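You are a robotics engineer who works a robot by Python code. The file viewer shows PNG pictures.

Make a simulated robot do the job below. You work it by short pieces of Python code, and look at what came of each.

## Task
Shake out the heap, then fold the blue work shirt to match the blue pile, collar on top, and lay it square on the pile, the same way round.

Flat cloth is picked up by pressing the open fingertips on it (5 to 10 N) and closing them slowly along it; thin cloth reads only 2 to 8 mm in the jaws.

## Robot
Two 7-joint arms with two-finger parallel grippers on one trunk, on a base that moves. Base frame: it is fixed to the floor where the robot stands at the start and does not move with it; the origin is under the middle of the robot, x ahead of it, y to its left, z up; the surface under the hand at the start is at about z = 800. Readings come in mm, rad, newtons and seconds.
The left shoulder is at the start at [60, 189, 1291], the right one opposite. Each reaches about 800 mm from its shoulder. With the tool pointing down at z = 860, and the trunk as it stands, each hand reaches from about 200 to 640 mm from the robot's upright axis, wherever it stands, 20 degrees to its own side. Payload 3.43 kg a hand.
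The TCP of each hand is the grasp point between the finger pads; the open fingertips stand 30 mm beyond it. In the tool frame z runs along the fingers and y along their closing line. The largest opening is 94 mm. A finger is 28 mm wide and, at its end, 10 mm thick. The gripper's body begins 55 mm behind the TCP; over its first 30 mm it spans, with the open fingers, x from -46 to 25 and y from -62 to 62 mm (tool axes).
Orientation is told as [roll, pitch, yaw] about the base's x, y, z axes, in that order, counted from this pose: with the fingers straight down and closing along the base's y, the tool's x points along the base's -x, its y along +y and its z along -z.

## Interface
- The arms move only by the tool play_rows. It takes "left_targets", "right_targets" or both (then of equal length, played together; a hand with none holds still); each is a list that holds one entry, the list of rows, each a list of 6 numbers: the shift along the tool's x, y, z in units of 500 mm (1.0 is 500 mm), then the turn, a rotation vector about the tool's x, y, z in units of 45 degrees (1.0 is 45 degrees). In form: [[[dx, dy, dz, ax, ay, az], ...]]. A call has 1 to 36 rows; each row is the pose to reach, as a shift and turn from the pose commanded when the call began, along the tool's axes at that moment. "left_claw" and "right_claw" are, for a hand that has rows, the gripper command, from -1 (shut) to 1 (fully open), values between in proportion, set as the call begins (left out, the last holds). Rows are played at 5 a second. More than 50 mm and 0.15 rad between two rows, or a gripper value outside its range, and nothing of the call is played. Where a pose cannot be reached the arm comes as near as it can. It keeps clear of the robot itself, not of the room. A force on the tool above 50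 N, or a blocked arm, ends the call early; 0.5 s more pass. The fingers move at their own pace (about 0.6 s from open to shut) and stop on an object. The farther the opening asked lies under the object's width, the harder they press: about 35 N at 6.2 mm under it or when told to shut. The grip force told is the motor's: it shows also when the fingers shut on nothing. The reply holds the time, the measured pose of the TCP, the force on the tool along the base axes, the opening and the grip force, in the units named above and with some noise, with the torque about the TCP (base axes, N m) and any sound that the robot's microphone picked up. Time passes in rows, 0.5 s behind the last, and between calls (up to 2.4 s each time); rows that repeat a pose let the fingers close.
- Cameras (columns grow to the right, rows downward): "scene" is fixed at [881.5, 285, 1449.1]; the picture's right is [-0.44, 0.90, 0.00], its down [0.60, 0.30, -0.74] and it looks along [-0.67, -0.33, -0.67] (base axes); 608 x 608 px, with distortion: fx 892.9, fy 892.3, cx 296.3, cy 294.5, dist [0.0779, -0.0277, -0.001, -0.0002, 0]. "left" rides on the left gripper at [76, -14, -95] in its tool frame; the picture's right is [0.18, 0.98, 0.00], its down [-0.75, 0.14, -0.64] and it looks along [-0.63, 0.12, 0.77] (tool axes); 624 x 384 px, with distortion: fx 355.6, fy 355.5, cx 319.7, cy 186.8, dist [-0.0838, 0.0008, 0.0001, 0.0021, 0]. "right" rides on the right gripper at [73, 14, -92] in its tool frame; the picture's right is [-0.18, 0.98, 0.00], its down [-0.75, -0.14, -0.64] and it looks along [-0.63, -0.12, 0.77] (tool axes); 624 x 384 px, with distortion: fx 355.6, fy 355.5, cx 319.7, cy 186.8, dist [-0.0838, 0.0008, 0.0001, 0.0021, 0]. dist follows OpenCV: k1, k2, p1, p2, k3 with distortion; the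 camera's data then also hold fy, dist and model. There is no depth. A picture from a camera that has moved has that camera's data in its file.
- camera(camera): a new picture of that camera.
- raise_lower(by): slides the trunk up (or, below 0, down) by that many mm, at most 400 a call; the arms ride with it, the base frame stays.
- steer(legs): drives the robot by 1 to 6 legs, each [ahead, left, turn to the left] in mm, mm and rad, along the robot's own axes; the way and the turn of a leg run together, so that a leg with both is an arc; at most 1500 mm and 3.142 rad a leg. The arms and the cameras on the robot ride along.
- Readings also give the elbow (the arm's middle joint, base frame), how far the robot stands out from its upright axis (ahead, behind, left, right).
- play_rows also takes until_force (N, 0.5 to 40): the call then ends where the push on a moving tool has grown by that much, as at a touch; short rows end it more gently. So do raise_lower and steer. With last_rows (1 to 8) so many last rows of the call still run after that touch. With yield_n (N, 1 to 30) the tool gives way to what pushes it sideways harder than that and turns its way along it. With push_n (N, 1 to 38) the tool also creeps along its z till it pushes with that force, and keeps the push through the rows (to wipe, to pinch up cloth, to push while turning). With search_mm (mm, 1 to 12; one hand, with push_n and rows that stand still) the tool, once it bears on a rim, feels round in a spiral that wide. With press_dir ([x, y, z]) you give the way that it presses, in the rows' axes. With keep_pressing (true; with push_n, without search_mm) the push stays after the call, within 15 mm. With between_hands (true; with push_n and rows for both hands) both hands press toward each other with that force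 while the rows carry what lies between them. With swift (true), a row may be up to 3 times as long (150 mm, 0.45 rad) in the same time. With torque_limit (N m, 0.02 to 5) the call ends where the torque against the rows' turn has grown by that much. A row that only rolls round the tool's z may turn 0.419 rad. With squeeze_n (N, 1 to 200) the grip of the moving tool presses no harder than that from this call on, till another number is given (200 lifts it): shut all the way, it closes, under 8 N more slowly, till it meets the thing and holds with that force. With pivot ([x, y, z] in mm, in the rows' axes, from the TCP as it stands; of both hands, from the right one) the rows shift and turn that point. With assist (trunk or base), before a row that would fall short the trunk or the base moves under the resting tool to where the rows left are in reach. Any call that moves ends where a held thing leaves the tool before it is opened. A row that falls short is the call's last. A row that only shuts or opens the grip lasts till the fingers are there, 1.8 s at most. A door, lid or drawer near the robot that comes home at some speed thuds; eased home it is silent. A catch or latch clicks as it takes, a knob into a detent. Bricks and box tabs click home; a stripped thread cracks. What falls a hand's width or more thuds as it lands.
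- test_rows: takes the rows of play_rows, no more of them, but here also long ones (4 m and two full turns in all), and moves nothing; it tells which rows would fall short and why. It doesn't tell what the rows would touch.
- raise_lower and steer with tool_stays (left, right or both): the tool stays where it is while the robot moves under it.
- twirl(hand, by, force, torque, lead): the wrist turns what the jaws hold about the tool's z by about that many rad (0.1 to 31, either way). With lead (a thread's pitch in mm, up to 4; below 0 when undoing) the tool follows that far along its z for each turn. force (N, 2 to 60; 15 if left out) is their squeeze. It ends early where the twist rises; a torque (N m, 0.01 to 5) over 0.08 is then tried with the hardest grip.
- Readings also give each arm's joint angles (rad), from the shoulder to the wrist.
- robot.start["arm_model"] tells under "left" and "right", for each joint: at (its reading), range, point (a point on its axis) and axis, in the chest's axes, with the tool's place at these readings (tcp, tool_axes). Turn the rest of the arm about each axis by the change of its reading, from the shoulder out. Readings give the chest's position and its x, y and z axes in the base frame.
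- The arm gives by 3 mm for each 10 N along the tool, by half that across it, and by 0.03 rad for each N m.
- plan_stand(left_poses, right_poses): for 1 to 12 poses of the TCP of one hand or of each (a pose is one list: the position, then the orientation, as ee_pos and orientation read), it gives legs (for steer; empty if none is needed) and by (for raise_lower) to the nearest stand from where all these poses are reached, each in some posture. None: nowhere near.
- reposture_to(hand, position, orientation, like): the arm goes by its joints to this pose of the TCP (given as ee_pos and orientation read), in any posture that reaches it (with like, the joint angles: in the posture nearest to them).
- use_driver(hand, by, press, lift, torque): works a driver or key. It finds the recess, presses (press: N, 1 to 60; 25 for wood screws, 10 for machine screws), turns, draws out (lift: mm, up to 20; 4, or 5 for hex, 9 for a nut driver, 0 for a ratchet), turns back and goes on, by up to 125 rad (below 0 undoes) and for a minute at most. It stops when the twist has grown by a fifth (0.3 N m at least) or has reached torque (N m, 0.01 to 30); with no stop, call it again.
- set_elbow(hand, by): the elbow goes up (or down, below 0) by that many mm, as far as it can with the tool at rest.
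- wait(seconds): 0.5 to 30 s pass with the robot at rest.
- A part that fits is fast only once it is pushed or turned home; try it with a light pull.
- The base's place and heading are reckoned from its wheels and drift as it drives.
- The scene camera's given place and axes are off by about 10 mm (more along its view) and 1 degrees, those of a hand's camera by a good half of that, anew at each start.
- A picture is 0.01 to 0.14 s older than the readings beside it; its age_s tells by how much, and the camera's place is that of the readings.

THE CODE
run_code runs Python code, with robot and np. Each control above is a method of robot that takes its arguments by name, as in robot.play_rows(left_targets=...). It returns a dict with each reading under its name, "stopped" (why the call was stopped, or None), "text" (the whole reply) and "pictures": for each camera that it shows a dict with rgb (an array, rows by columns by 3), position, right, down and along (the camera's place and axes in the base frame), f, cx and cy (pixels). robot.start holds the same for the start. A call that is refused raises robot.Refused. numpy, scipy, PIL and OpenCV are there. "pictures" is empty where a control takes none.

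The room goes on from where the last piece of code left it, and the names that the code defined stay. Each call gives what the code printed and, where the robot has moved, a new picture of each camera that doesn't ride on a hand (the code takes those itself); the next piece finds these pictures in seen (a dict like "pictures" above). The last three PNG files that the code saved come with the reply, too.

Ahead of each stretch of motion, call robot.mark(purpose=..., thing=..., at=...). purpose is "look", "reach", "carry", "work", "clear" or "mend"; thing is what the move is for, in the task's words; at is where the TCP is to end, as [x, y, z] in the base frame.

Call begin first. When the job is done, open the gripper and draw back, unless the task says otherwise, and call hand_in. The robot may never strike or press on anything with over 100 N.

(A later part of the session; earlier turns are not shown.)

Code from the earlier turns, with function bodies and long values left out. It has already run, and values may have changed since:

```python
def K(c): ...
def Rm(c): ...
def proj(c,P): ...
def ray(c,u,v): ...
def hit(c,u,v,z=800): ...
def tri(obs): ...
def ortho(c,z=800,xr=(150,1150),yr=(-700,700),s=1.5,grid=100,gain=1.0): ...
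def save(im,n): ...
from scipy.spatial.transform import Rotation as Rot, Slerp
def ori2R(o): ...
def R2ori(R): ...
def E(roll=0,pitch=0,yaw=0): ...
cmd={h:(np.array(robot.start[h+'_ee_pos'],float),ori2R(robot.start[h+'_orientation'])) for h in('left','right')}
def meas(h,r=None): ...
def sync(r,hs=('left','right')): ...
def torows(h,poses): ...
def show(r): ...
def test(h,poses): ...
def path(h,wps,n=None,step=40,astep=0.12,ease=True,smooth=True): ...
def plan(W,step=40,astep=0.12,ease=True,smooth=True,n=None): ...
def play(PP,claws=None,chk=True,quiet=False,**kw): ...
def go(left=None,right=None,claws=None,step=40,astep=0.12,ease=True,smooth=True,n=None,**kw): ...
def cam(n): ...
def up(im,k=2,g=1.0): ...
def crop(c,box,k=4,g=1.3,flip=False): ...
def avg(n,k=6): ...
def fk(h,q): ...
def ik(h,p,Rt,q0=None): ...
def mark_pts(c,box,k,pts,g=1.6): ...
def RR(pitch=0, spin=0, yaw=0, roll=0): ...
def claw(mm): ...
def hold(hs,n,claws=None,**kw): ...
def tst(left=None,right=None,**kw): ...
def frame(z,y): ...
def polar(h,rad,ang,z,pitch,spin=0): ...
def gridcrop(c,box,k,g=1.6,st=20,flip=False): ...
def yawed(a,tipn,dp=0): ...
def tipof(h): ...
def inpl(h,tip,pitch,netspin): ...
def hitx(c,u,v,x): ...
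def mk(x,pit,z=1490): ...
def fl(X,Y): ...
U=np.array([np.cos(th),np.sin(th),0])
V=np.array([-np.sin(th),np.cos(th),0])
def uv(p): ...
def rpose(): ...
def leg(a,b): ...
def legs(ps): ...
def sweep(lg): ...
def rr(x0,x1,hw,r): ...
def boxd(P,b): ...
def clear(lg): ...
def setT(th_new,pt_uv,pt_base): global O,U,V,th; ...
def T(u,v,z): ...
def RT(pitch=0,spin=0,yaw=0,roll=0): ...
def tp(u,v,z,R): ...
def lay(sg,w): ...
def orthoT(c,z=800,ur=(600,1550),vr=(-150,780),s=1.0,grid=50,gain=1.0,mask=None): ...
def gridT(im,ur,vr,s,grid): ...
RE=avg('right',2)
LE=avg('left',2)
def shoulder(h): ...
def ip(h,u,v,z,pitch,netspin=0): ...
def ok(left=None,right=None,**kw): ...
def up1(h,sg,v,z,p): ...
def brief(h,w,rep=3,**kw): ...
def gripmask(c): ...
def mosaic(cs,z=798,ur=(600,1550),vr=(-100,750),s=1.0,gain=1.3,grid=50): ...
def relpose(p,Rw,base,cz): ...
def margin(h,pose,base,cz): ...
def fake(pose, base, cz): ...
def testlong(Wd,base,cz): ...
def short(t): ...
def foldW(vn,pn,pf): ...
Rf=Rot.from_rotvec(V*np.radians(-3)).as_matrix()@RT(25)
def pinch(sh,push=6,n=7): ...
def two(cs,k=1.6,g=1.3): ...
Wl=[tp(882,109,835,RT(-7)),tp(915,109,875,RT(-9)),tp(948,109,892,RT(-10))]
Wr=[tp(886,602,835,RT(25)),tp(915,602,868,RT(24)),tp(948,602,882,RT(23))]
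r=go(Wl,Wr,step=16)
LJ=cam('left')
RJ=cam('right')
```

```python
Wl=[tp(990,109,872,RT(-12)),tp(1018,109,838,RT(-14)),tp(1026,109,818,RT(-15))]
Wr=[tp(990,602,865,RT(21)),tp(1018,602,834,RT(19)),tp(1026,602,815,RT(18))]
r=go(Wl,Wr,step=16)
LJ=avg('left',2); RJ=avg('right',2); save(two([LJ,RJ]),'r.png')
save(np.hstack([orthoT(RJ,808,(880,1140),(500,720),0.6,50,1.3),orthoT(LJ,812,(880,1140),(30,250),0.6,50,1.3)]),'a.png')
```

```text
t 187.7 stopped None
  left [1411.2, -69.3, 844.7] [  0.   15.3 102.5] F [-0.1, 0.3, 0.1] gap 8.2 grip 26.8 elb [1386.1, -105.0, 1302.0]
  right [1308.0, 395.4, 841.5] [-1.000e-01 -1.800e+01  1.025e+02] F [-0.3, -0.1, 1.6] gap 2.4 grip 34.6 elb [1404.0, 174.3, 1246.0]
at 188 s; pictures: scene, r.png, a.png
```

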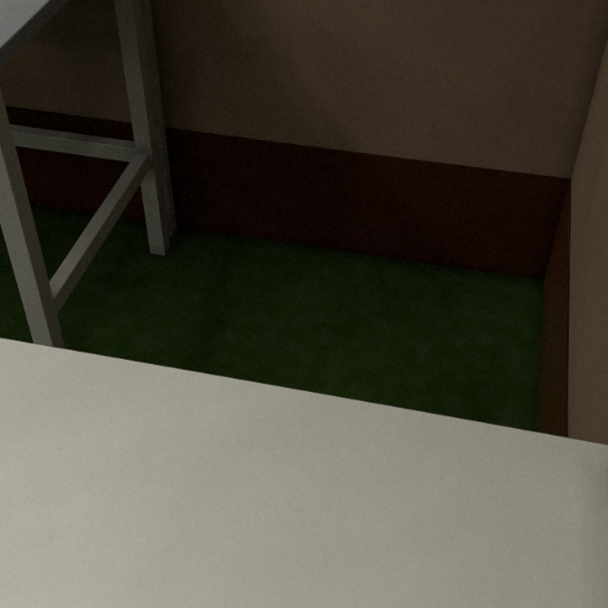

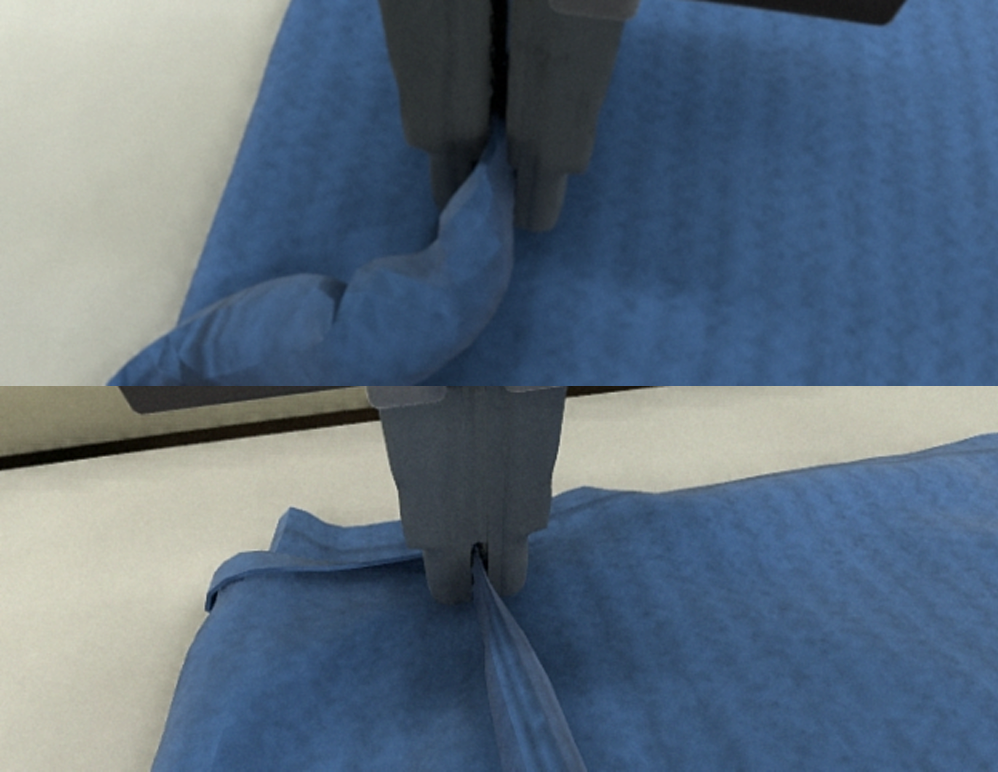

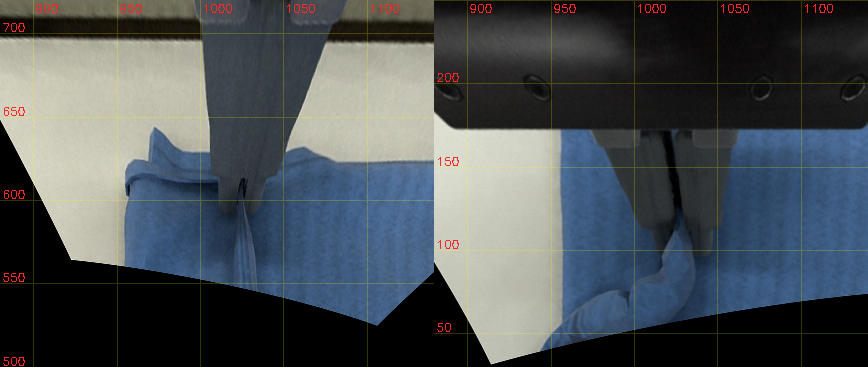

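```python
robot.mark(purpose='clear',thing='blue work shirt',at=list(T(850,130,1030)))
r=hold(['left','right'],2,{'left':claw(34),'right':claw(30)},quiet=True)
Wl=[tp(1036,118,850,RT(-15)),tp(980,150,905,RT(-12,-15)),tp(850,120,985,RT(-6,-65))]
Wr=[tp(1040,600,845,RT(18)),tp(1060,540,920,RT(12)),tp(1080,400,1020,RT(5))]
if ok(Wl,Wr): r=go(Wl,Wr)
LK=avg('left',4); RK=avg('right',3); save(two([LK],2),'r.png')
save(mosaic([LK,RK],808,(800,1400),(-80,720),0.8),'a.png')
```

```text
t 192.1 stopped None
  left [1238.4, -100.7, 1012.4] [-5.5  2.4 37.2] F [0.0, 0.4, -0.6] gap 34.0 grip 0.1 elb [1267.0, -192.9, 1463.9]
  right [1402.7, 216.6, 1047.2] [ -0.4  -5.1 102.5] F [0.0, 0.0, 0.4] gap 29.6 grip 0.0 elb [1466.0, 70.0, 1487.0]
at 192 s; pictures: scene, r.png, a.png
```

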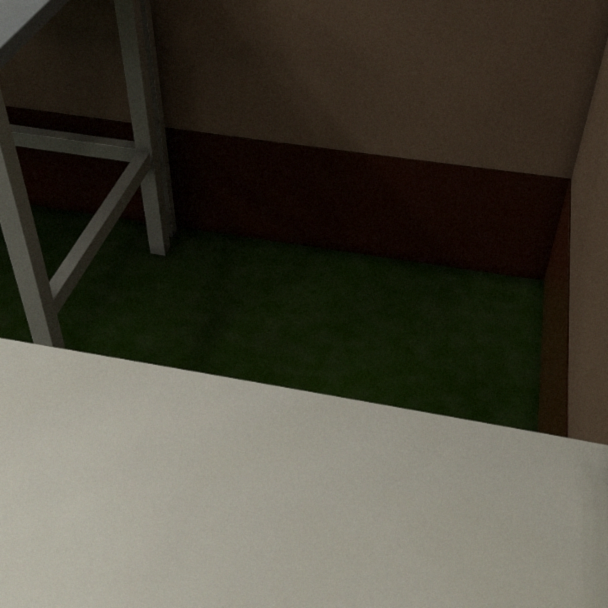

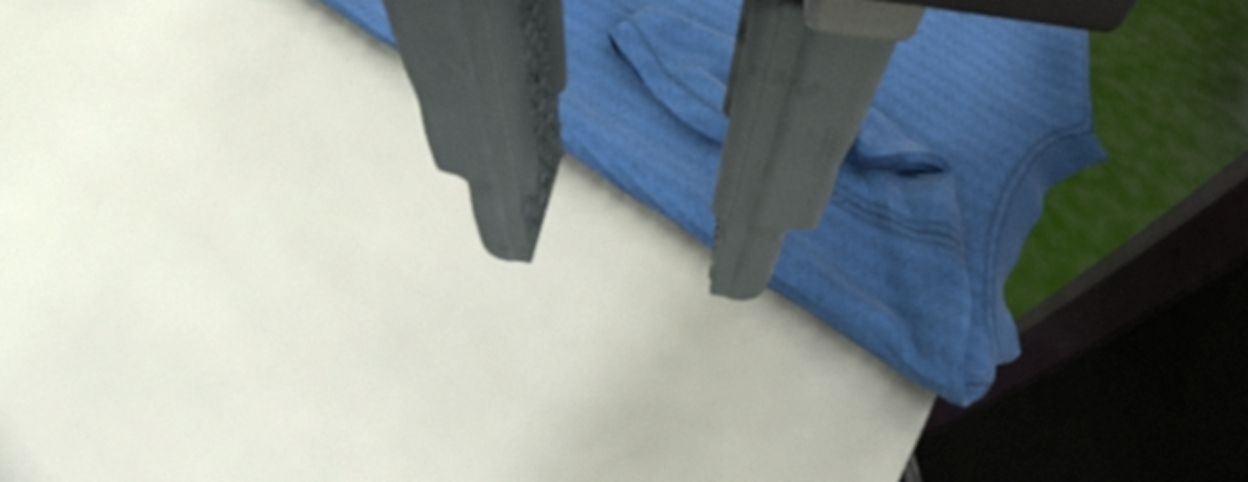

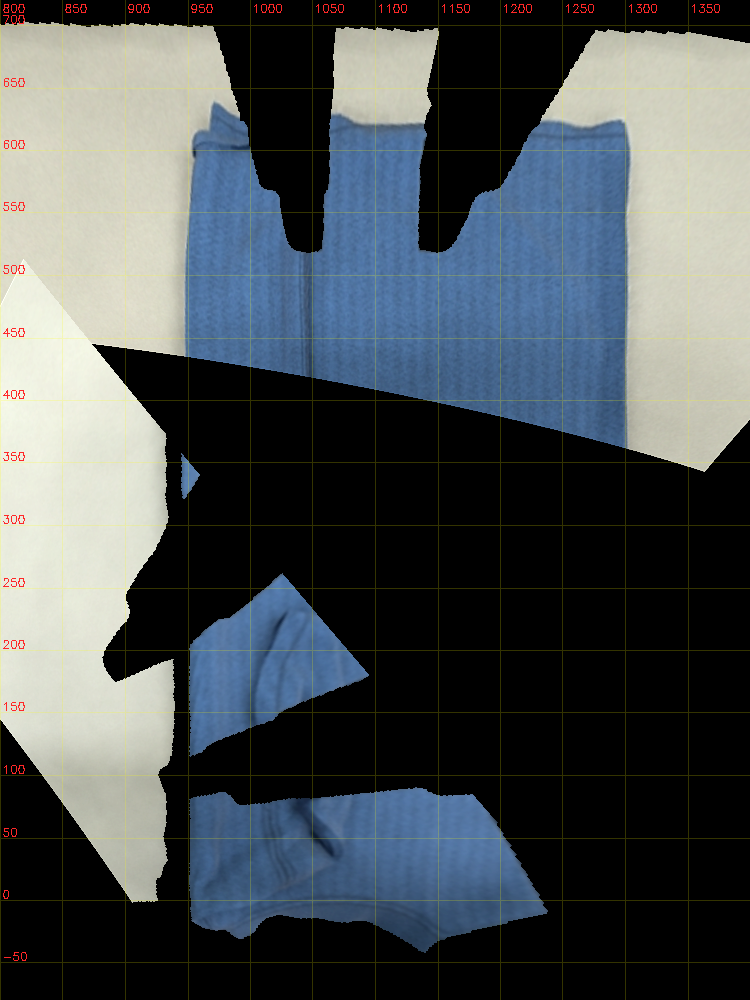

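```python
robot.mark(purpose='reach',thing='right side of the blue work shirt (sleeve and hem corner)',at=list(T(1325,105,830)))
lg=legs([(1110,-120,90-43)]); print(clear(lg)['base/farleg'])
r=robot.steer(legs=lg); sync(r); print(r['stopped'],rpose(),np.degrees(rpose()[2]),uv(tipof('left')),uv(tipof('right')),r['left_joint angles'],r['right_joint angles'])
LL=avg('left',3)
Wl=[tp(1200,330,985,RT(8,-35)),tp(1290,560,885,RT(24))]; Wr=[tp(1480,40,985,RT(-3,-35)),tp(1325,100,880,RT(-6))]
if ok(Wl,Wr):
    r=go(Wl,Wr,claws={'left':claw(44),'right':claw(52)})
LM=avg('left',3); RM=avg('right',3)
save(two([LL,LM,RM],1.5),'r.png')
save(np.hstack([orthoT(LM,805,(1150,1400),(480,720),0.6,50,1.3),orthoT(RM,805,(1150,1400),(30,270),0.6,50,1.3)]),'a.png')
```

```text
58
None [ 1.11692675e+03 -1.15486426e+02  8.12833844e-01] 46.57194867798787 [1340.  102.  982.] [1635. -108. 1018.] [-0.667, 0.735, -0.061, 2.155, -0.017, 0.417, -1.194] [0.513, 0.442, 0.25, 2.039, -0.075, 0.326, 0.298]
t 202.2 stopped None
  left [1575.4, 409.1, 911.2] [ -0.2 -23.9 102.7] F [0.0, -0.2, 0.0] gap 44.2 grip 0.1 elb [1518.9, 136.1, 1282.1]
  right [1706.6, -17.3, 909.1] [ -0.2   6.2 102.3] F [-0.3, -0.2, 0.3] gap 51.3 grip 0.1 elb [1707.0, -53.0, 1380.9]
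at 202 s; pictures: scene, r.png, a.png
```

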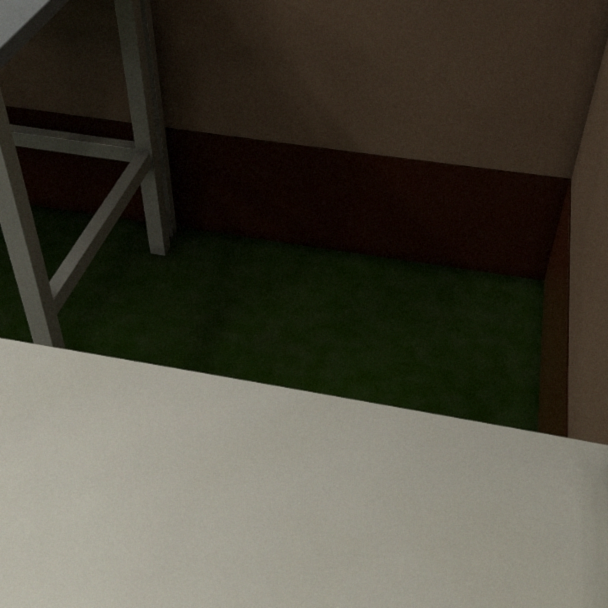

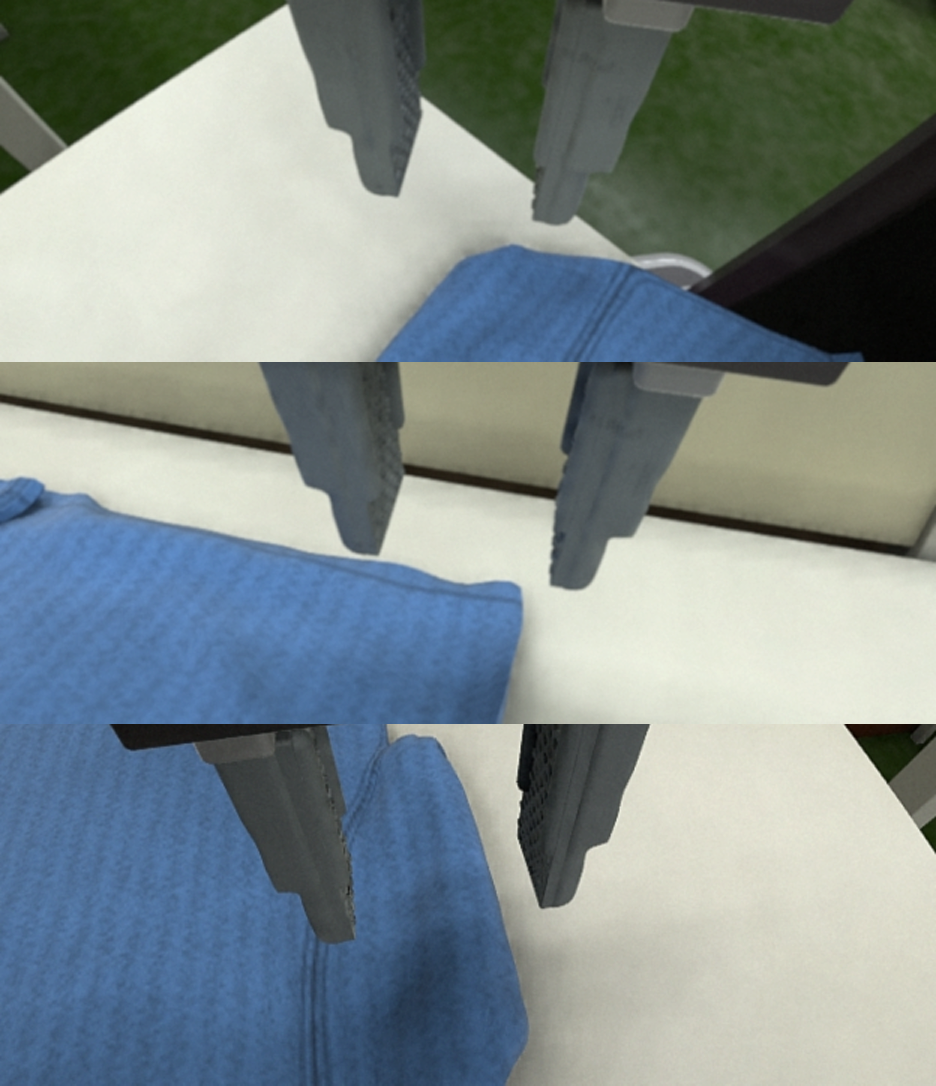

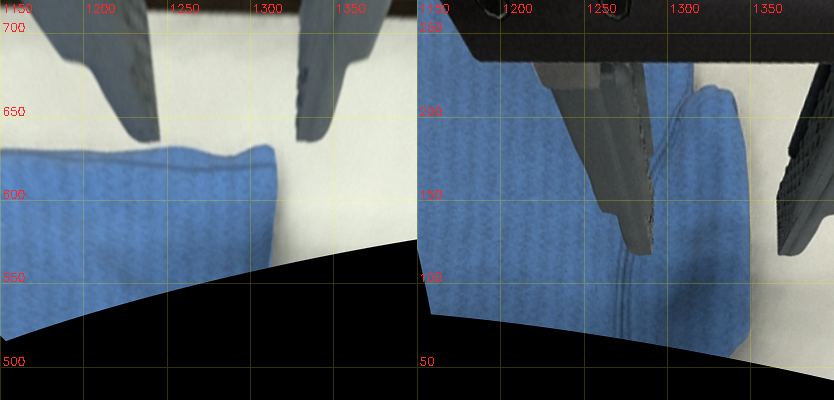

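```python
print('flap corner',uv(hit(LM,623-43/1.5,240-(490-362)/1.5,808)))
save(np.hstack([orthoT(LM,805,(900,1150),(480,720),0.6,50,1.3),orthoT(RM,808,(900,1150),(30,270),0.6,50,1.3)]),'a.png')
robot.mark(purpose='reach',thing='right side of the blue work shirt (sleeve and hem corner)',at=list(T(1333,108,830)))
tiltR=Rot.from_rotvec(V*np.radians(3)).as_matrix()
Wl=[tp(1300,600,810,tiltR@RT(25))]; Wr=[tp(1332,108,808,tiltR@RT(-6))]
r=go(Wl,Wr,step=22)
if r:
    r=hold(['left','right'],7,push_n=6)
    print(uv(tipof('left')),uv(tipof('right')),[l for l in r['text'].split('\n') if 'reach' in l])
    save(two([cam('left'),cam('right')],1.3),'r.png')
```

```text
flap corner [1060.  632.  808.]
t 204.4 stopped None
  left [1578.2, 449.8, 836.9] [  3.  -24.6 101.5] F [-0.1, -0.4, 0.0] gap 44.2 grip 0.1 elb [1524.1, 151.0, 1171.9]
  right [1713.6, -7.4, 836.5] [  3.    6.3 102.8] F [-0.4, -0.3, 0.3] gap 51.3 grip 0.1 elb [1721.0, -28.2, 1311.1]
t 206.2 stopped None
  left [1577.4, 453.3, 829.4] [  3.1 -24.9 101.4] F [-0.2, -2.4, 5.3] gap 44.2 grip 0.5 elb [1523.1, 150.2, 1155.1]
  right [1713.4, -8.4, 831.5] [  3.3   6.1 102.8] F [-1.2, 0.0, 6.8] gap 51.7 grip 0.7 elb [1722.1, -26.8, 1305.2]
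[1300.  604.  802.] [1333.  108.  802.] []
at 206 s; pictures: scene, a.png, r.png
```

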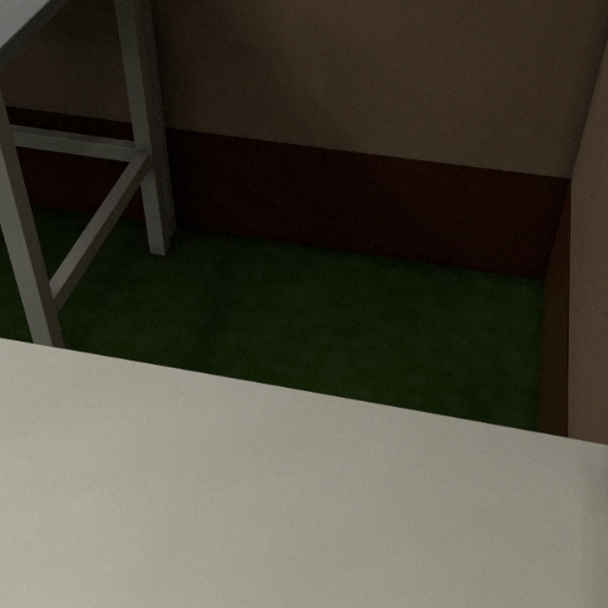

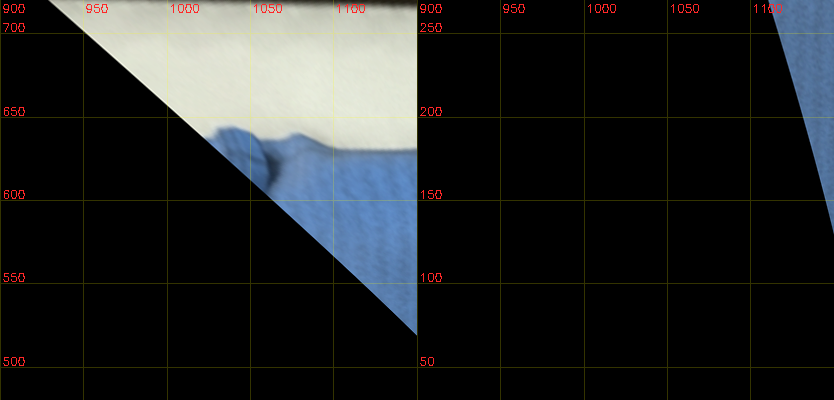

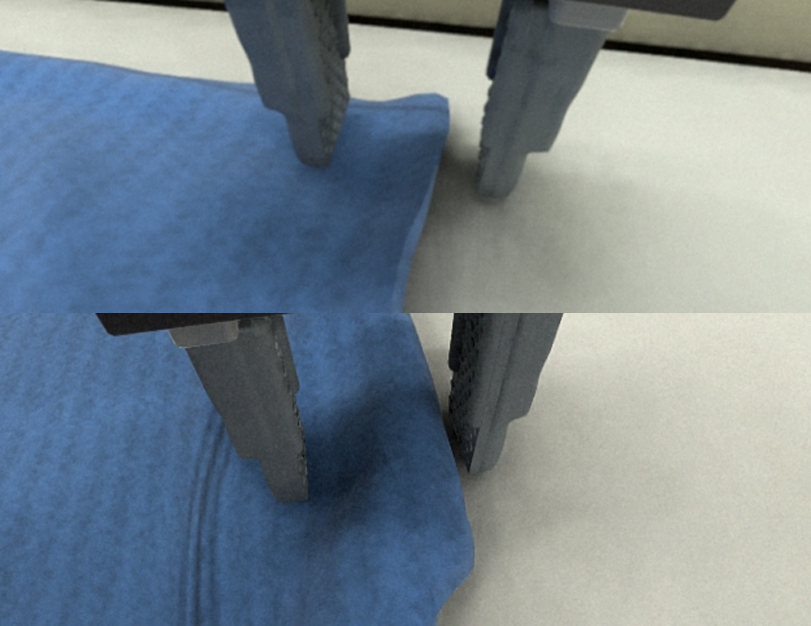

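```python
robot.mark(purpose='work',thing='blue work shirt (fold the right side in)',at=list(T(1117,108,848)))
r=pinch({'left':-15*U,'right':-17*U})
print(uv(tipof('left')),uv(tipof('right')))
save(two([cam('left'),cam('right')],1.3),'r.png')
Wr=[tp(1305,108,840,RT(-7)),tp(1265,108,888,RT(-9)),tp(1220,108,908,RT(-12)),tp(1165,108,878,RT(-16)),tp(1127,108,838,RT(-18)),tp(1118,108,818,RT(-18))]
Wl=[tp(1279,603,832,RT(25)),tp(1254,603,862,RT(24)),tp(1226,603,873,RT(23)),tp(1192,603,858,RT(21)),tp(1167,603,831,RT(19)),tp(1160,603,815,RT(18))]
print(ok(Wl,Wr,step=18))
```

```text
t 208.1 stopped None
  left [1563.3, 450.9, 830.1] [  2.9 -25.2 101.5] F [1.3, 0.4, 5.9] gap 3.1 grip 35.2 elb [1515.9, 151.9, 1167.9]
  right [1696.3, -11.6, 832.9] [  3.    5.9 102.8] F [0.4, 0.4, 7.3] gap 5.8 grip 32.7 elb [1706.0, -29.1, 1306.8]
[1286.  604.  803.] [1315.  108.  803.]
right hand would fall short: row 11, 12, 13, 14, 15, 16, 17, 18 (row 11: the arm would meet the robot's body; short by 12.0 mm and 0.017 rad; no clear posture reaches the last pose from here; it does with the base 0.0 mm ahead and 100.0 to the left; it does with the tool turned by [-0.227, 0.14, -0.052] rad about the base axes; with assist the robot looks for a place from which the rows are in rea
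False
at 211 s; pictures: scene, r.png
```

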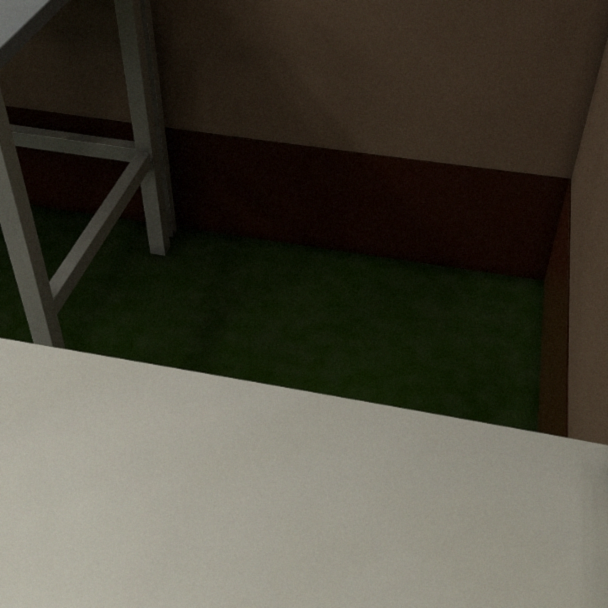

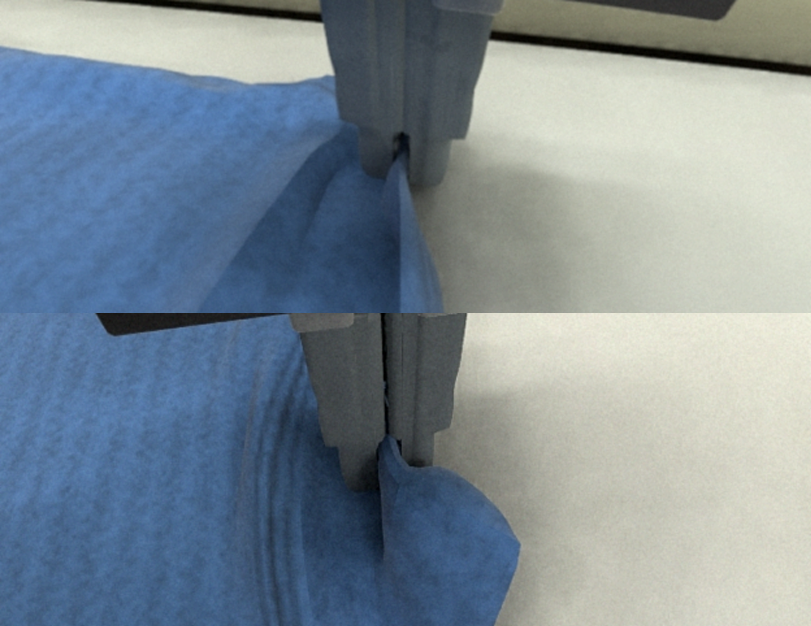

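```python
def arcR(p,ro):
    return [tp(1305,108,840,RT(-8,0,0,0)),tp(1265,108,885,RT(p*.55,0,0,ro*.4)),tp(1220,108,903,RT(p*.85,0,0,ro*.8)),tp(1165,108,876,RT(p,0,0,ro)),tp(1127,108,838,RT(p,0,0,ro)),tp(1118,108,820,RT(p,0,0,ro))]
done=False
for p,ro in [(-26,5),(-28,10),(-32,12),(-35,18)]:
    Wr=arcR(p,ro)
    if ok(Wl,Wr,step=18): print(p,ro); done=True; break
if done:
    r=go(Wl,Wr,step=18)
    LN=avg('left',2); RN=avg('right',2); save(two([LN,RN],1.3),'r.png')
    save(np.hstack([orthoT(LN,808,(1020,1280),(500,720),0.6,50,1.3),orthoT(RN,812,(1020,1280),(-20,200),0.6,50,1.3)]),'a.png')
```

```text
-26 5
t 218.8 stopped None
  left [1437.1, 425.3, 841.2] [ 1.000e-01 -1.770e+01  1.022e+02] F [-0.1, 0.1, 1.0] gap 3.1 grip 34.8 elb [1437.9, 168.9, 1230.9]
  right [1502.7, -45.2, 843.9] [  5.3  26.1 104.7] F [-0.1, 0.4, 0.0] gap 5.8 grip 32.6 elb [1567.8, -63.0, 1270.1]
at 222 s; pictures: scene, r.png, a.png
```

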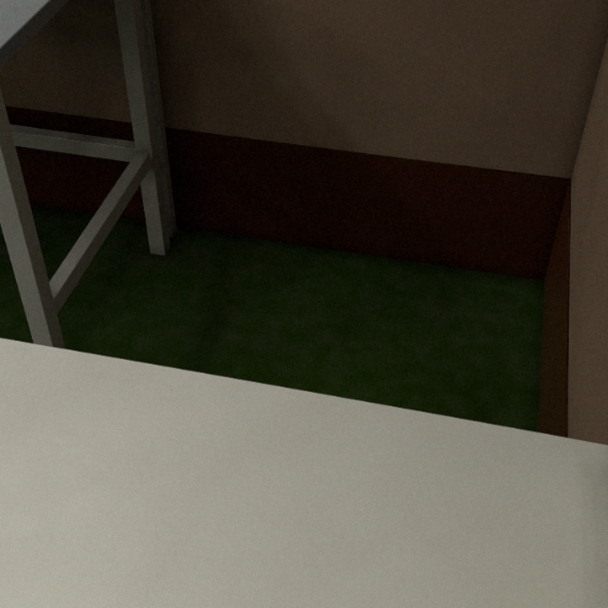

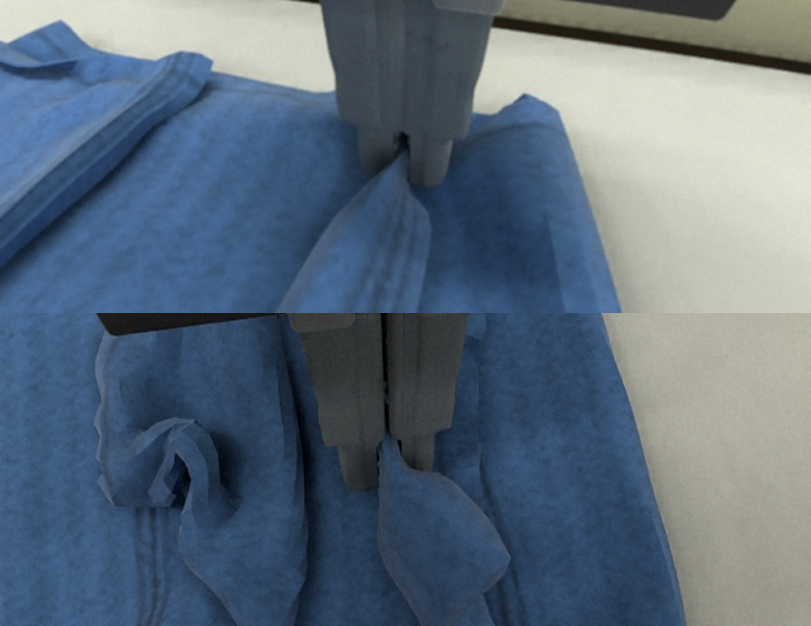

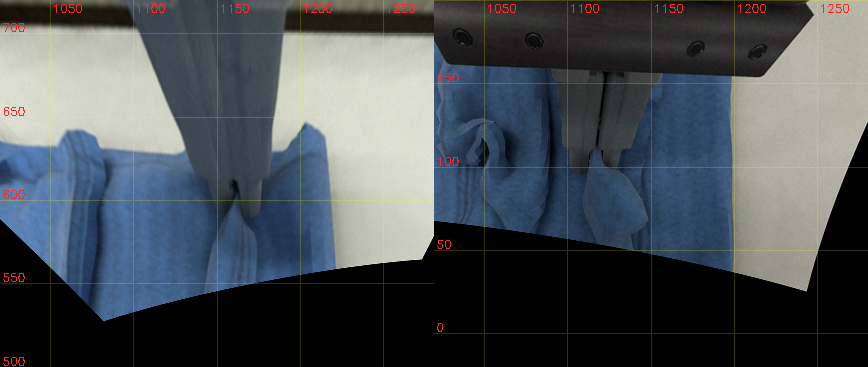

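```python
Wr=[tp(1138,108,848,RT(-26,0,0,5)),tp(1166,108,864,RT(-25,0,0,4)),tp(1156,108,838,RT(-24,0,0,3)),tp(1149,108,820,RT(-24,0,0,2))]
r=go(right=Wr,step=16)
LN=avg('left',2); RN=avg('right',2)
save(np.hstack([orthoT(LN,808,(1020,1280),(500,720),0.6,50,1.3),orthoT(RN,810,(1020,1280),(-20,200),0.6,50,1.3)]),'a.png')
```

```text
t 224.9 stopped None
  left [1437.1, 425.1, 841.3] [ 1.000e-01 -1.770e+01  1.022e+02] F [-0.2, 0.1, 0.7] gap 3.1 grip 35.1 elb [1437.9, 168.9, 1230.9]
  right [1531.4, -40.0, 844.5] [  2.   24.3 103.6] F [-0.3, 0.1, 0.5] gap 5.8 grip 32.3 elb [1579.0, -58.0, 1278.8]
at 228 s; pictures: scene, a.png
```

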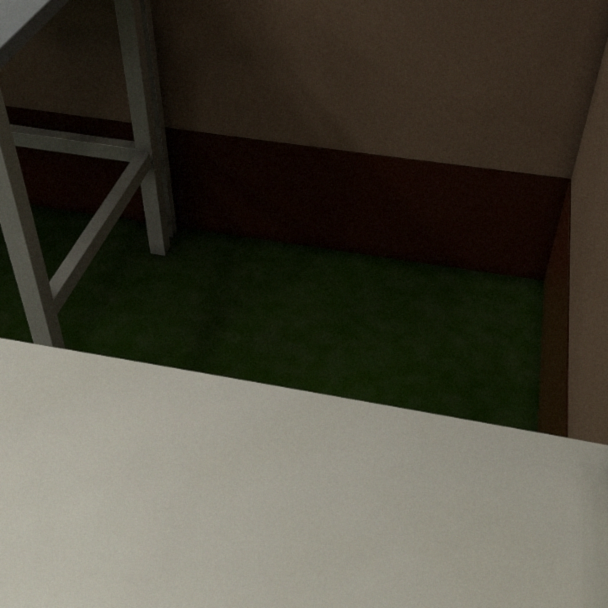

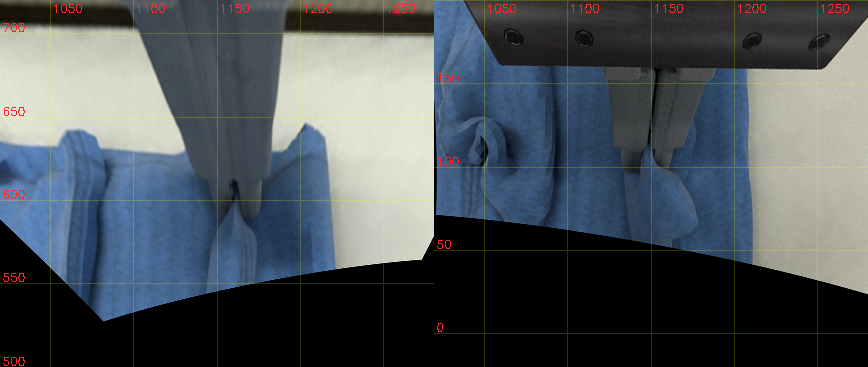

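```python
robot.mark(purpose='clear',thing='blue work shirt',at=list(T(1330,130,1030)))
r=hold(['left','right'],2,{'left':claw(30),'right':claw(34)},quiet=True)
Wr=[tp(1140,116,850,RT(-24,0,0,2)),tp(1200,150,905,RT(-16,15)),tp(1330,130,1000,RT(-6,60))]
Wl=[tp(1146,600,845,RT(18)),tp(1130,520,920,RT(10)),tp(1120,330,1030,RT(0,-10))]
if ok(Wl,Wr): r=go(Wl,Wr)
LO=avg('left',3); RO=avg('right',4); save(two([RO,LO],1.6),'r.png')
save(mosaic([RO,LO],810,(850,1350),(-80,720),0.8),'a.png')
```

```text
t 232.6 stopped None
  left [1455.2, 160.1, 1059.1] [ 0.1  0.3 92.3] F [-0.3, 0.1, -0.5] gap 29.9 grip 0.0 elb [1435.9, 10.1, 1492.9]
  right [1704.5, 12.3, 1027.6] [  5.    3.2 162.6] F [-0.2, -0.1, -0.1] gap 33.7 grip 0.0 elb [1715.1, -106.1, 1466.8]
at 233 s; pictures: scene, r.png, a.png
```

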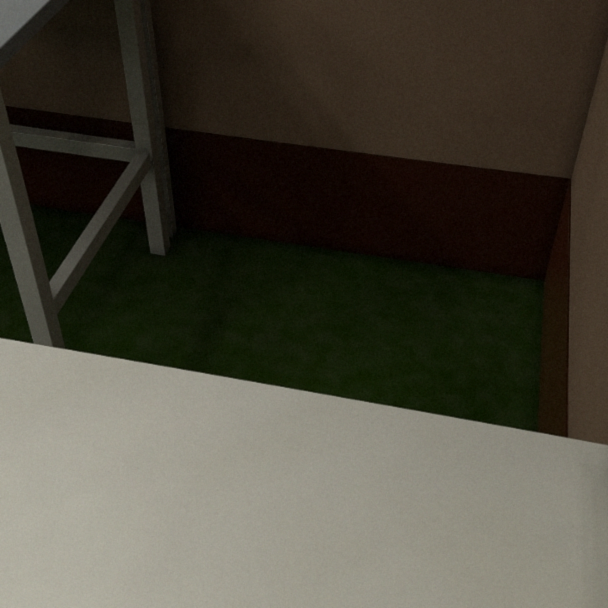

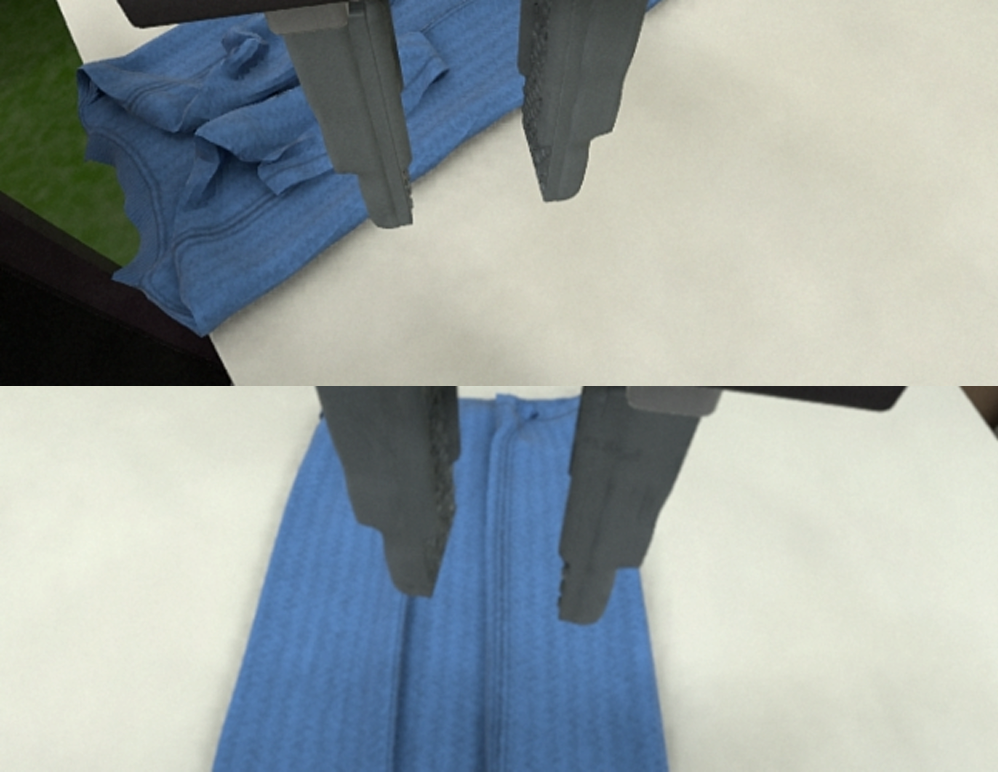

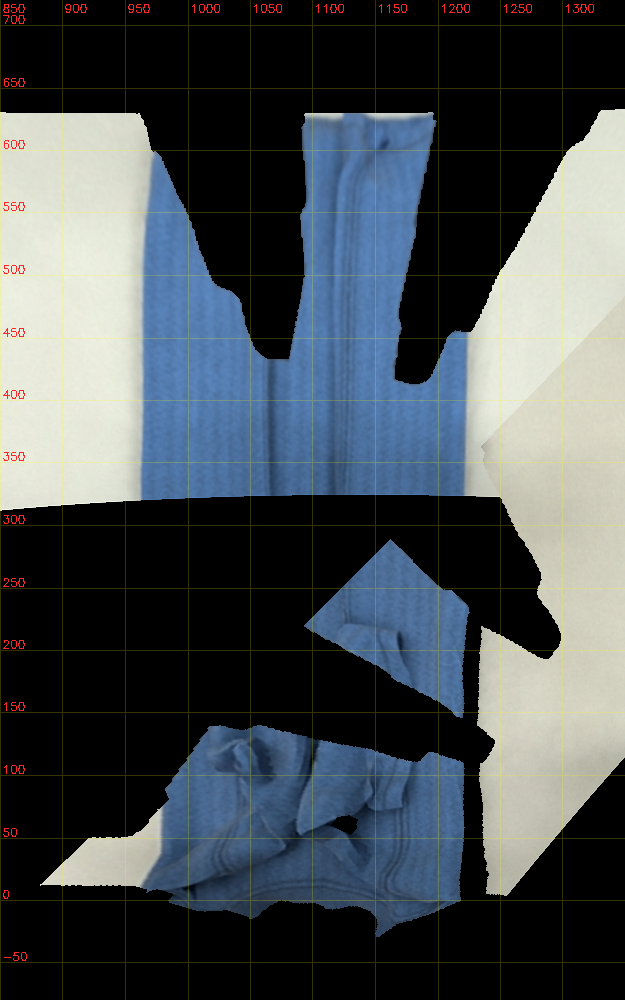

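```python
robot.mark(purpose='look',thing='sleeves of the blue work shirt',at=list(T(1200,135,970)))
Wr=[tp(1205,135,940,RT(-8,82,0,0))]
if ok(right=Wr): r=go(right=Wr,claws={'right':1})
RP=avg('right',5); save(up(RP['rgb'][240::-1,::-1].copy(),2,1.6),'r.png')
save(orthoT(RP,815,(930,1260),(-40,300),0.45,50,1.6),'a.png')
```

```text
t 234.2 stopped None
  left [1455.5, 160.2, 1059.2] [ 0.1  0.4 92.3] F [-0.2, 0.0, -0.5] gap 29.9 grip 0.1 elb [1436.1, 10.9, 1493.1]
  right [1580.9, -9.4, 967.0] [   8.2    1.3 -175.5] F [-0.5, 0.0, -0.1] gap 93.8 grip 0.1 elb [1626.0, -91.0, 1416.1]
at 234 s; pictures: scene, r.png, a.png
```

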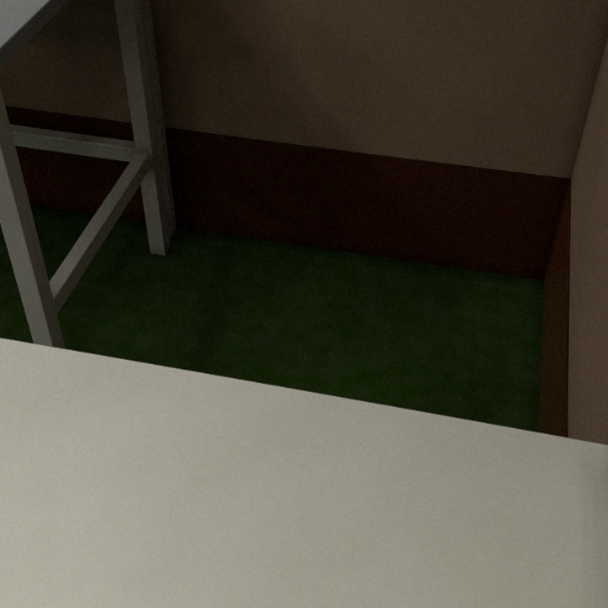

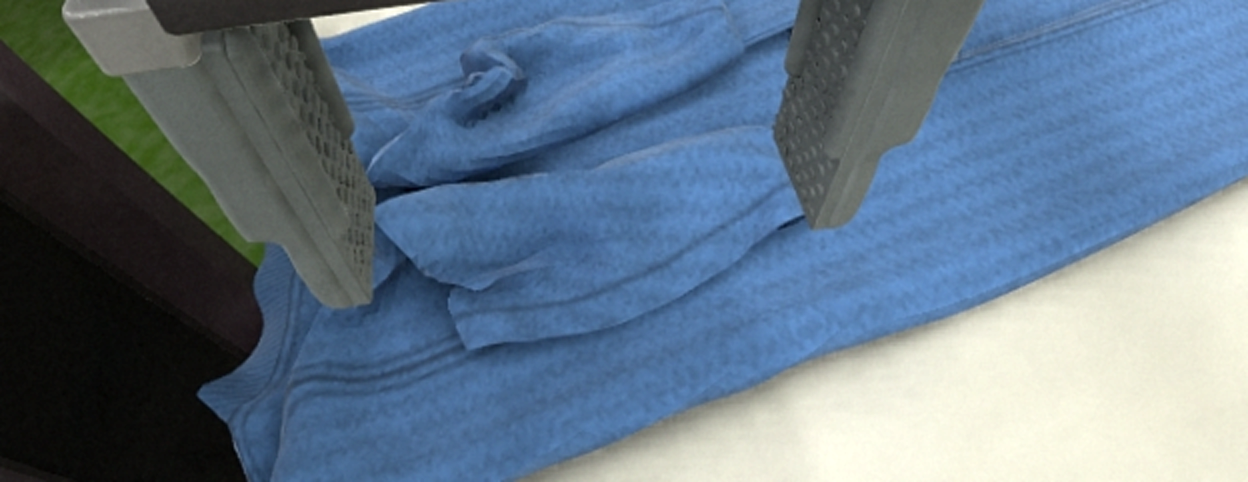

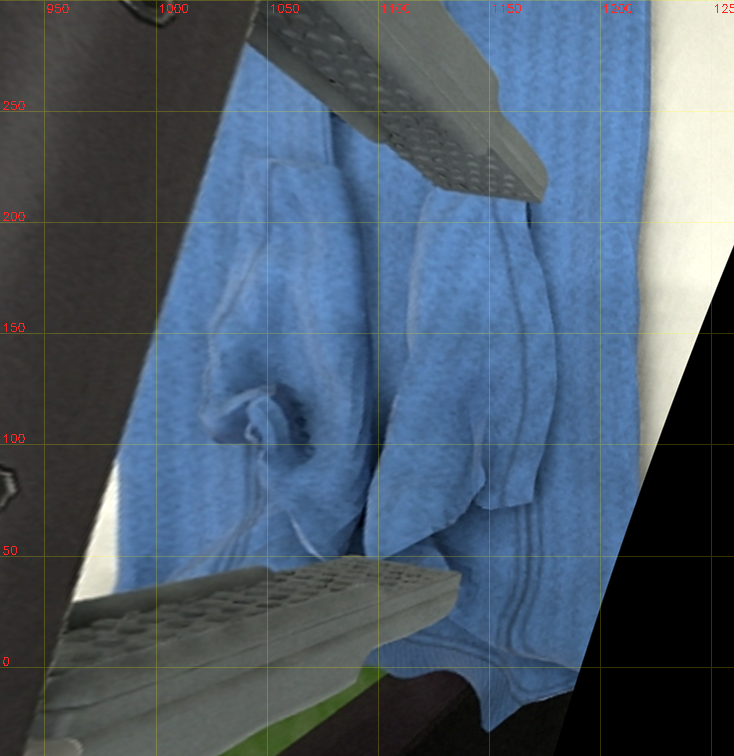

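```python
print('curl',uv(tri([(RP,623-490/2,240-62/2),(RO,623-243/1.6,240-42/1.6)])[0]))
def loc(p,b):
    q=uv(p)[:2]-b[:2]; c,s=np.cos(b[2]),np.sin(b[2]); return np.array([c*q[0]+s*q[1],-s*q[0]+c*q[1]])
bE=np.array([1068.1,-156.5,1.5448]); bN=rpose()
for c,b,px in [(RE,bE,[(835/1.5,20/1.5),(930/1.5,135/1.5)]),(RE,bE,[(815/1.5,160/1.5),(930/1.5,365/1.5)]),(LE,bE,[(115/1.5,20/1.5),(5/1.5,115/1.5)]),(LE,bE,[(125/1.5,180/1.5),(5/1.5,375/1.5)]),(RP,bN,[(623-10/2,240-52/2),(623-245/2,240-262/2)])]:
    print('cam',loc(c['position'],b).round(),[loc(hit(c,*px[1],z),b).round() for z in (800,600,400)])
def hemR(sg,pitch,a,spin=0,roll=0): return RT(pitch,spin,sg*a,roll)
um=1093
for bv,pit in [(-20,12),(-40,16),(-60,22)]:
    Wd={h:[tp(um+sg*115,596,900,hemR(sg,pit,20)),tp(um+sg*115,596,797,hemR(sg,pit,20))] for h,sg in(('left',-1),('right',1))}
    print(bv,pit,[margin(h,w[1],(um,bv,0),1243)[0].round(2) for h,w in Wd.items()][0],margin('left',Wd['left'][1],(um,bv,0),1243)[1])
```

```text
curl [1035.  115.  810.]
cam [ 145. -260.] [array([  72., -193.]), array([-46., -87.]), array([-164.,   19.])]
cam [ 145. -260.] [array([  45., -110.]), array([-114.,  127.]), array([-273.,  364.])]
cam [145. 258.] [array([ 62., 194.]), array([-63.,  95.]), array([-188.,   -4.])]
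cam [145. 258.] [array([29., 96.]), array([-148., -151.]), array([-325., -398.])]
cam [285.  51.] [array([53., 89.]), array([-125.,  117.]), array([-303.,  146.])]
-20 12 [-0.11  1.48  0.16  0.79  0.1   0.5  -0.32] 2.3762190079789657e-05
-40 16 [-0.1   1.52  0.15  0.74  0.15  0.47 -0.38] 2.7318391451211027e-05
-60 22 [-0.08  1.53  0.19  0.69  0.27  0.37 -0.5 ] 3.443788929288386e-05
at 234 s; pictures: none, as the robot has not moved
```

```python
robot.mark(purpose='reach',thing='hem corners of the blue work shirt',at=list(T(um-115,596,830)))
r=robot.steer(legs=legs([(1100,-100,82),(um,-48,90)])); sync(r); print(r['stopped'],rpose(),np.degrees(rpose()[2]),uv(tipof('left')),uv(tipof('right')))
Wl=[tp(900,400,985,hemR(-1,8,30)),tp(um-118,560,885,hemR(-1,16,20))]; Wr=[tp(1130,330,945,RT(4,60,10)),tp(um+118,560,885,hemR(1,16,20))]
if ok(Wl,Wr): r=go(Wl,Wr,claws={'left':claw(48),'right':claw(48)},astep=0.135)
LQ=avg('left',3); RQ=avg('right',3); save(two([LQ,RQ],1.6,1.4),'r.png')
save(np.hstack([orthoT(LQ,806,(900,1130),(500,720),0.5,50,1.4),orthoT(RQ,806,(1060,1290),(500,720),0.5,50,1.4)]),'a.png')
```

```text
None [1087.76295089  -55.75843356    1.56883384] 89.8875579898781 [ 784.  280. 1029.] [982. 196. 937.]
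t 242.0 stopped None
  left [1263.9, 344.9, 913.2] [  0.  -16.1  82.2] F [-0.6, -0.1, -0.3] gap 47.9 grip 0.0 elb [1279.1, 90.9, 1300.9]
  right [1500.0, 396.1, 913.6] [  0.2 -16.2 122.7] F [0.1, -0.2, 0.3] gap 47.9 grip 0.1 elb [1588.0, 170.9, 1314.9]
at 242 s; pictures: scene, r.png, a.png
```

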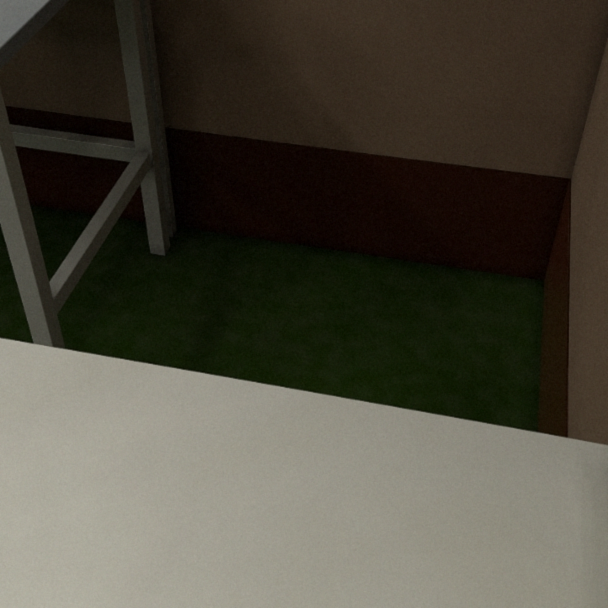

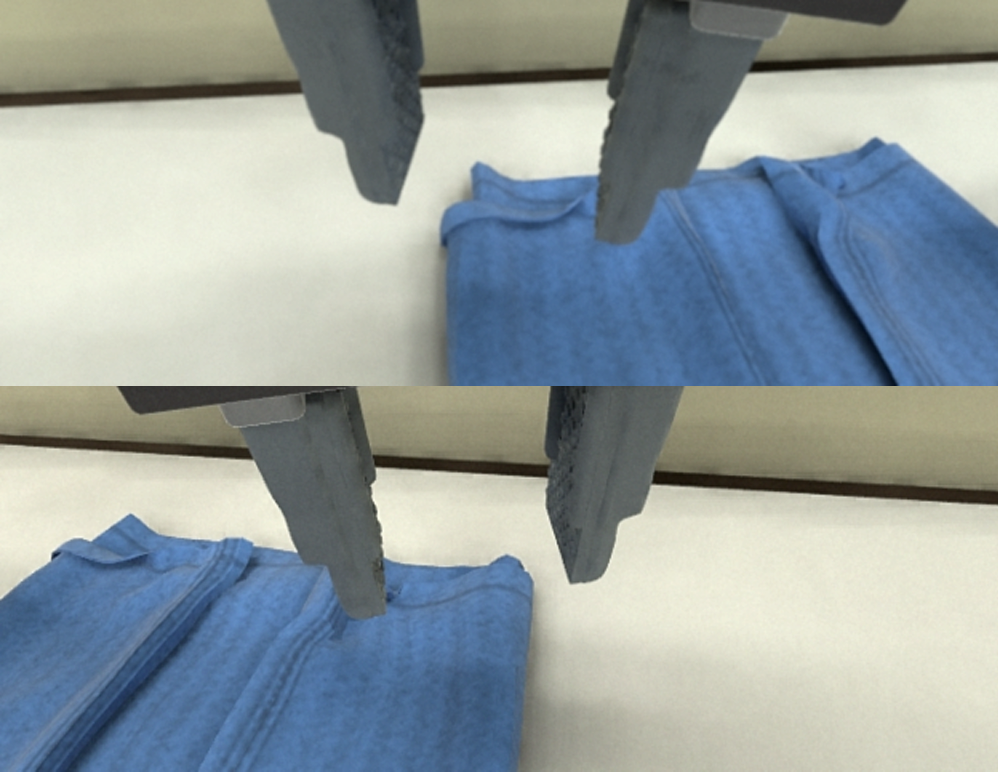

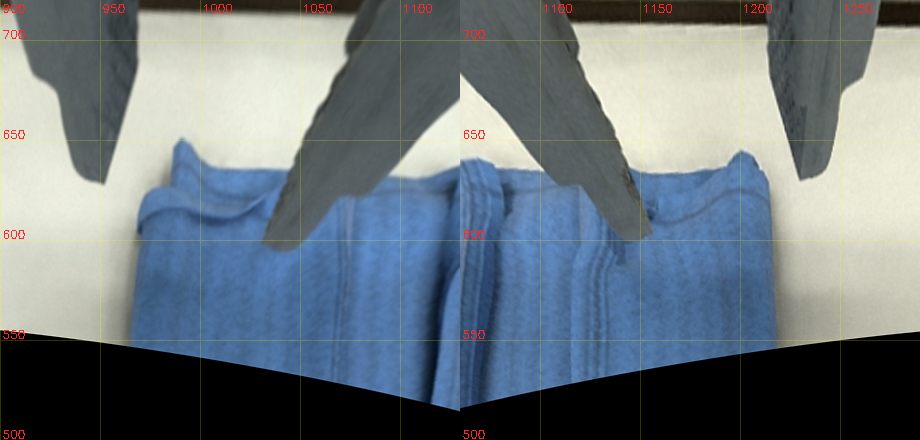

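```python
def hemRg(sg):
    R_=hemR(sg,17,20); ax=np.cross(R_[:,2],R_[:,1]); 
    Ra=Rot.from_rotvec(ax*np.radians(4)).as_matrix()@R_; Rb=Rot.from_rotvec(-ax*np.radians(4)).as_matrix()@R_
    return Ra if (-sg*Ra[2,1])<0 else Rb   # outer finger lower
Wl=[tp(981,600,811,hemRg(-1))]; Wr=[tp(1204,602,811,hemRg(1))]
r=go(Wl,Wr,step=22)
if r:
    r=hold(['left','right'],8,push_n=6)
    print(uv(tipof('left')),uv(tipof('right')),[l for l in r['text'].split('\n') if 'reach' in l])
    A=[cam('left'),cam('right')]
    if min(r['left_wrist_force'][2],r['right_wrist_force'][2])>3:
        robot.mark(purpose='work',thing='blue work shirt (fold the hem up to the shoulders)',at=list(T(981,25,850)))
        o=np.cos(np.radians(20))*U; w=np.sin(np.radians(20))*V
        r=pinch({'left':10*(o-w),'right':10*(-o-w)})
        print(uv(tipof('left')),uv(tipof('right')))
    save(np.hstack([two(A,1.0),two([cam('left'),cam('right')],1.0)]),'r.png')
```

```text
t 244.5 stopped None
  left [1259.1, 383.9, 838.8] [ -4.  -16.9  82.6] F [-0.5, -0.2, -0.4] gap 47.9 grip 0.1 elb [1268.9, 102.0, 1192.0]
  right [1486.8, 436.4, 839.3] [  4.2 -17.  122.2] F [0.0, -0.3, 0.3] gap 47.9 grip 0.0 elb [1593.0, 181.0, 1200.0]
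t 246.2 stopped None
  left [1260.3, 388.0, 829.8] [ -4.1 -16.9  82.6] F [-0.3, -1.5, 4.8] gap 47.9 grip 0.2 elb [1269.9, 100.1, 1170.9]
  right [1484.5, 438.2, 831.2] [  4.3 -17.1 122.2] F [0.4, -1.2, 4.3] gap 47.9 grip 0.1 elb [1593.0, 178.1, 1182.1]
[983. 603. 801.] [1202.  604.  803.] []
t 247.8 stopped None
  left [1270.4, 387.6, 831.4] [ -3.9 -17.1  82.5] F [-1.8, 0.5, 5.6] gap 4.4 grip 35.2 elb [1275.9, 101.9, 1177.9]
  right [1475.9, 433.8, 832.2] [  3.9 -17.  122.2] F [0.8, 0.2, 5.4] gap 3.7 grip 35.4 elb [1587.1, 177.0, 1187.1]
[992. 601. 803.] [1193.  601.  804.]
at 248 s; pictures: scene, r.png
```

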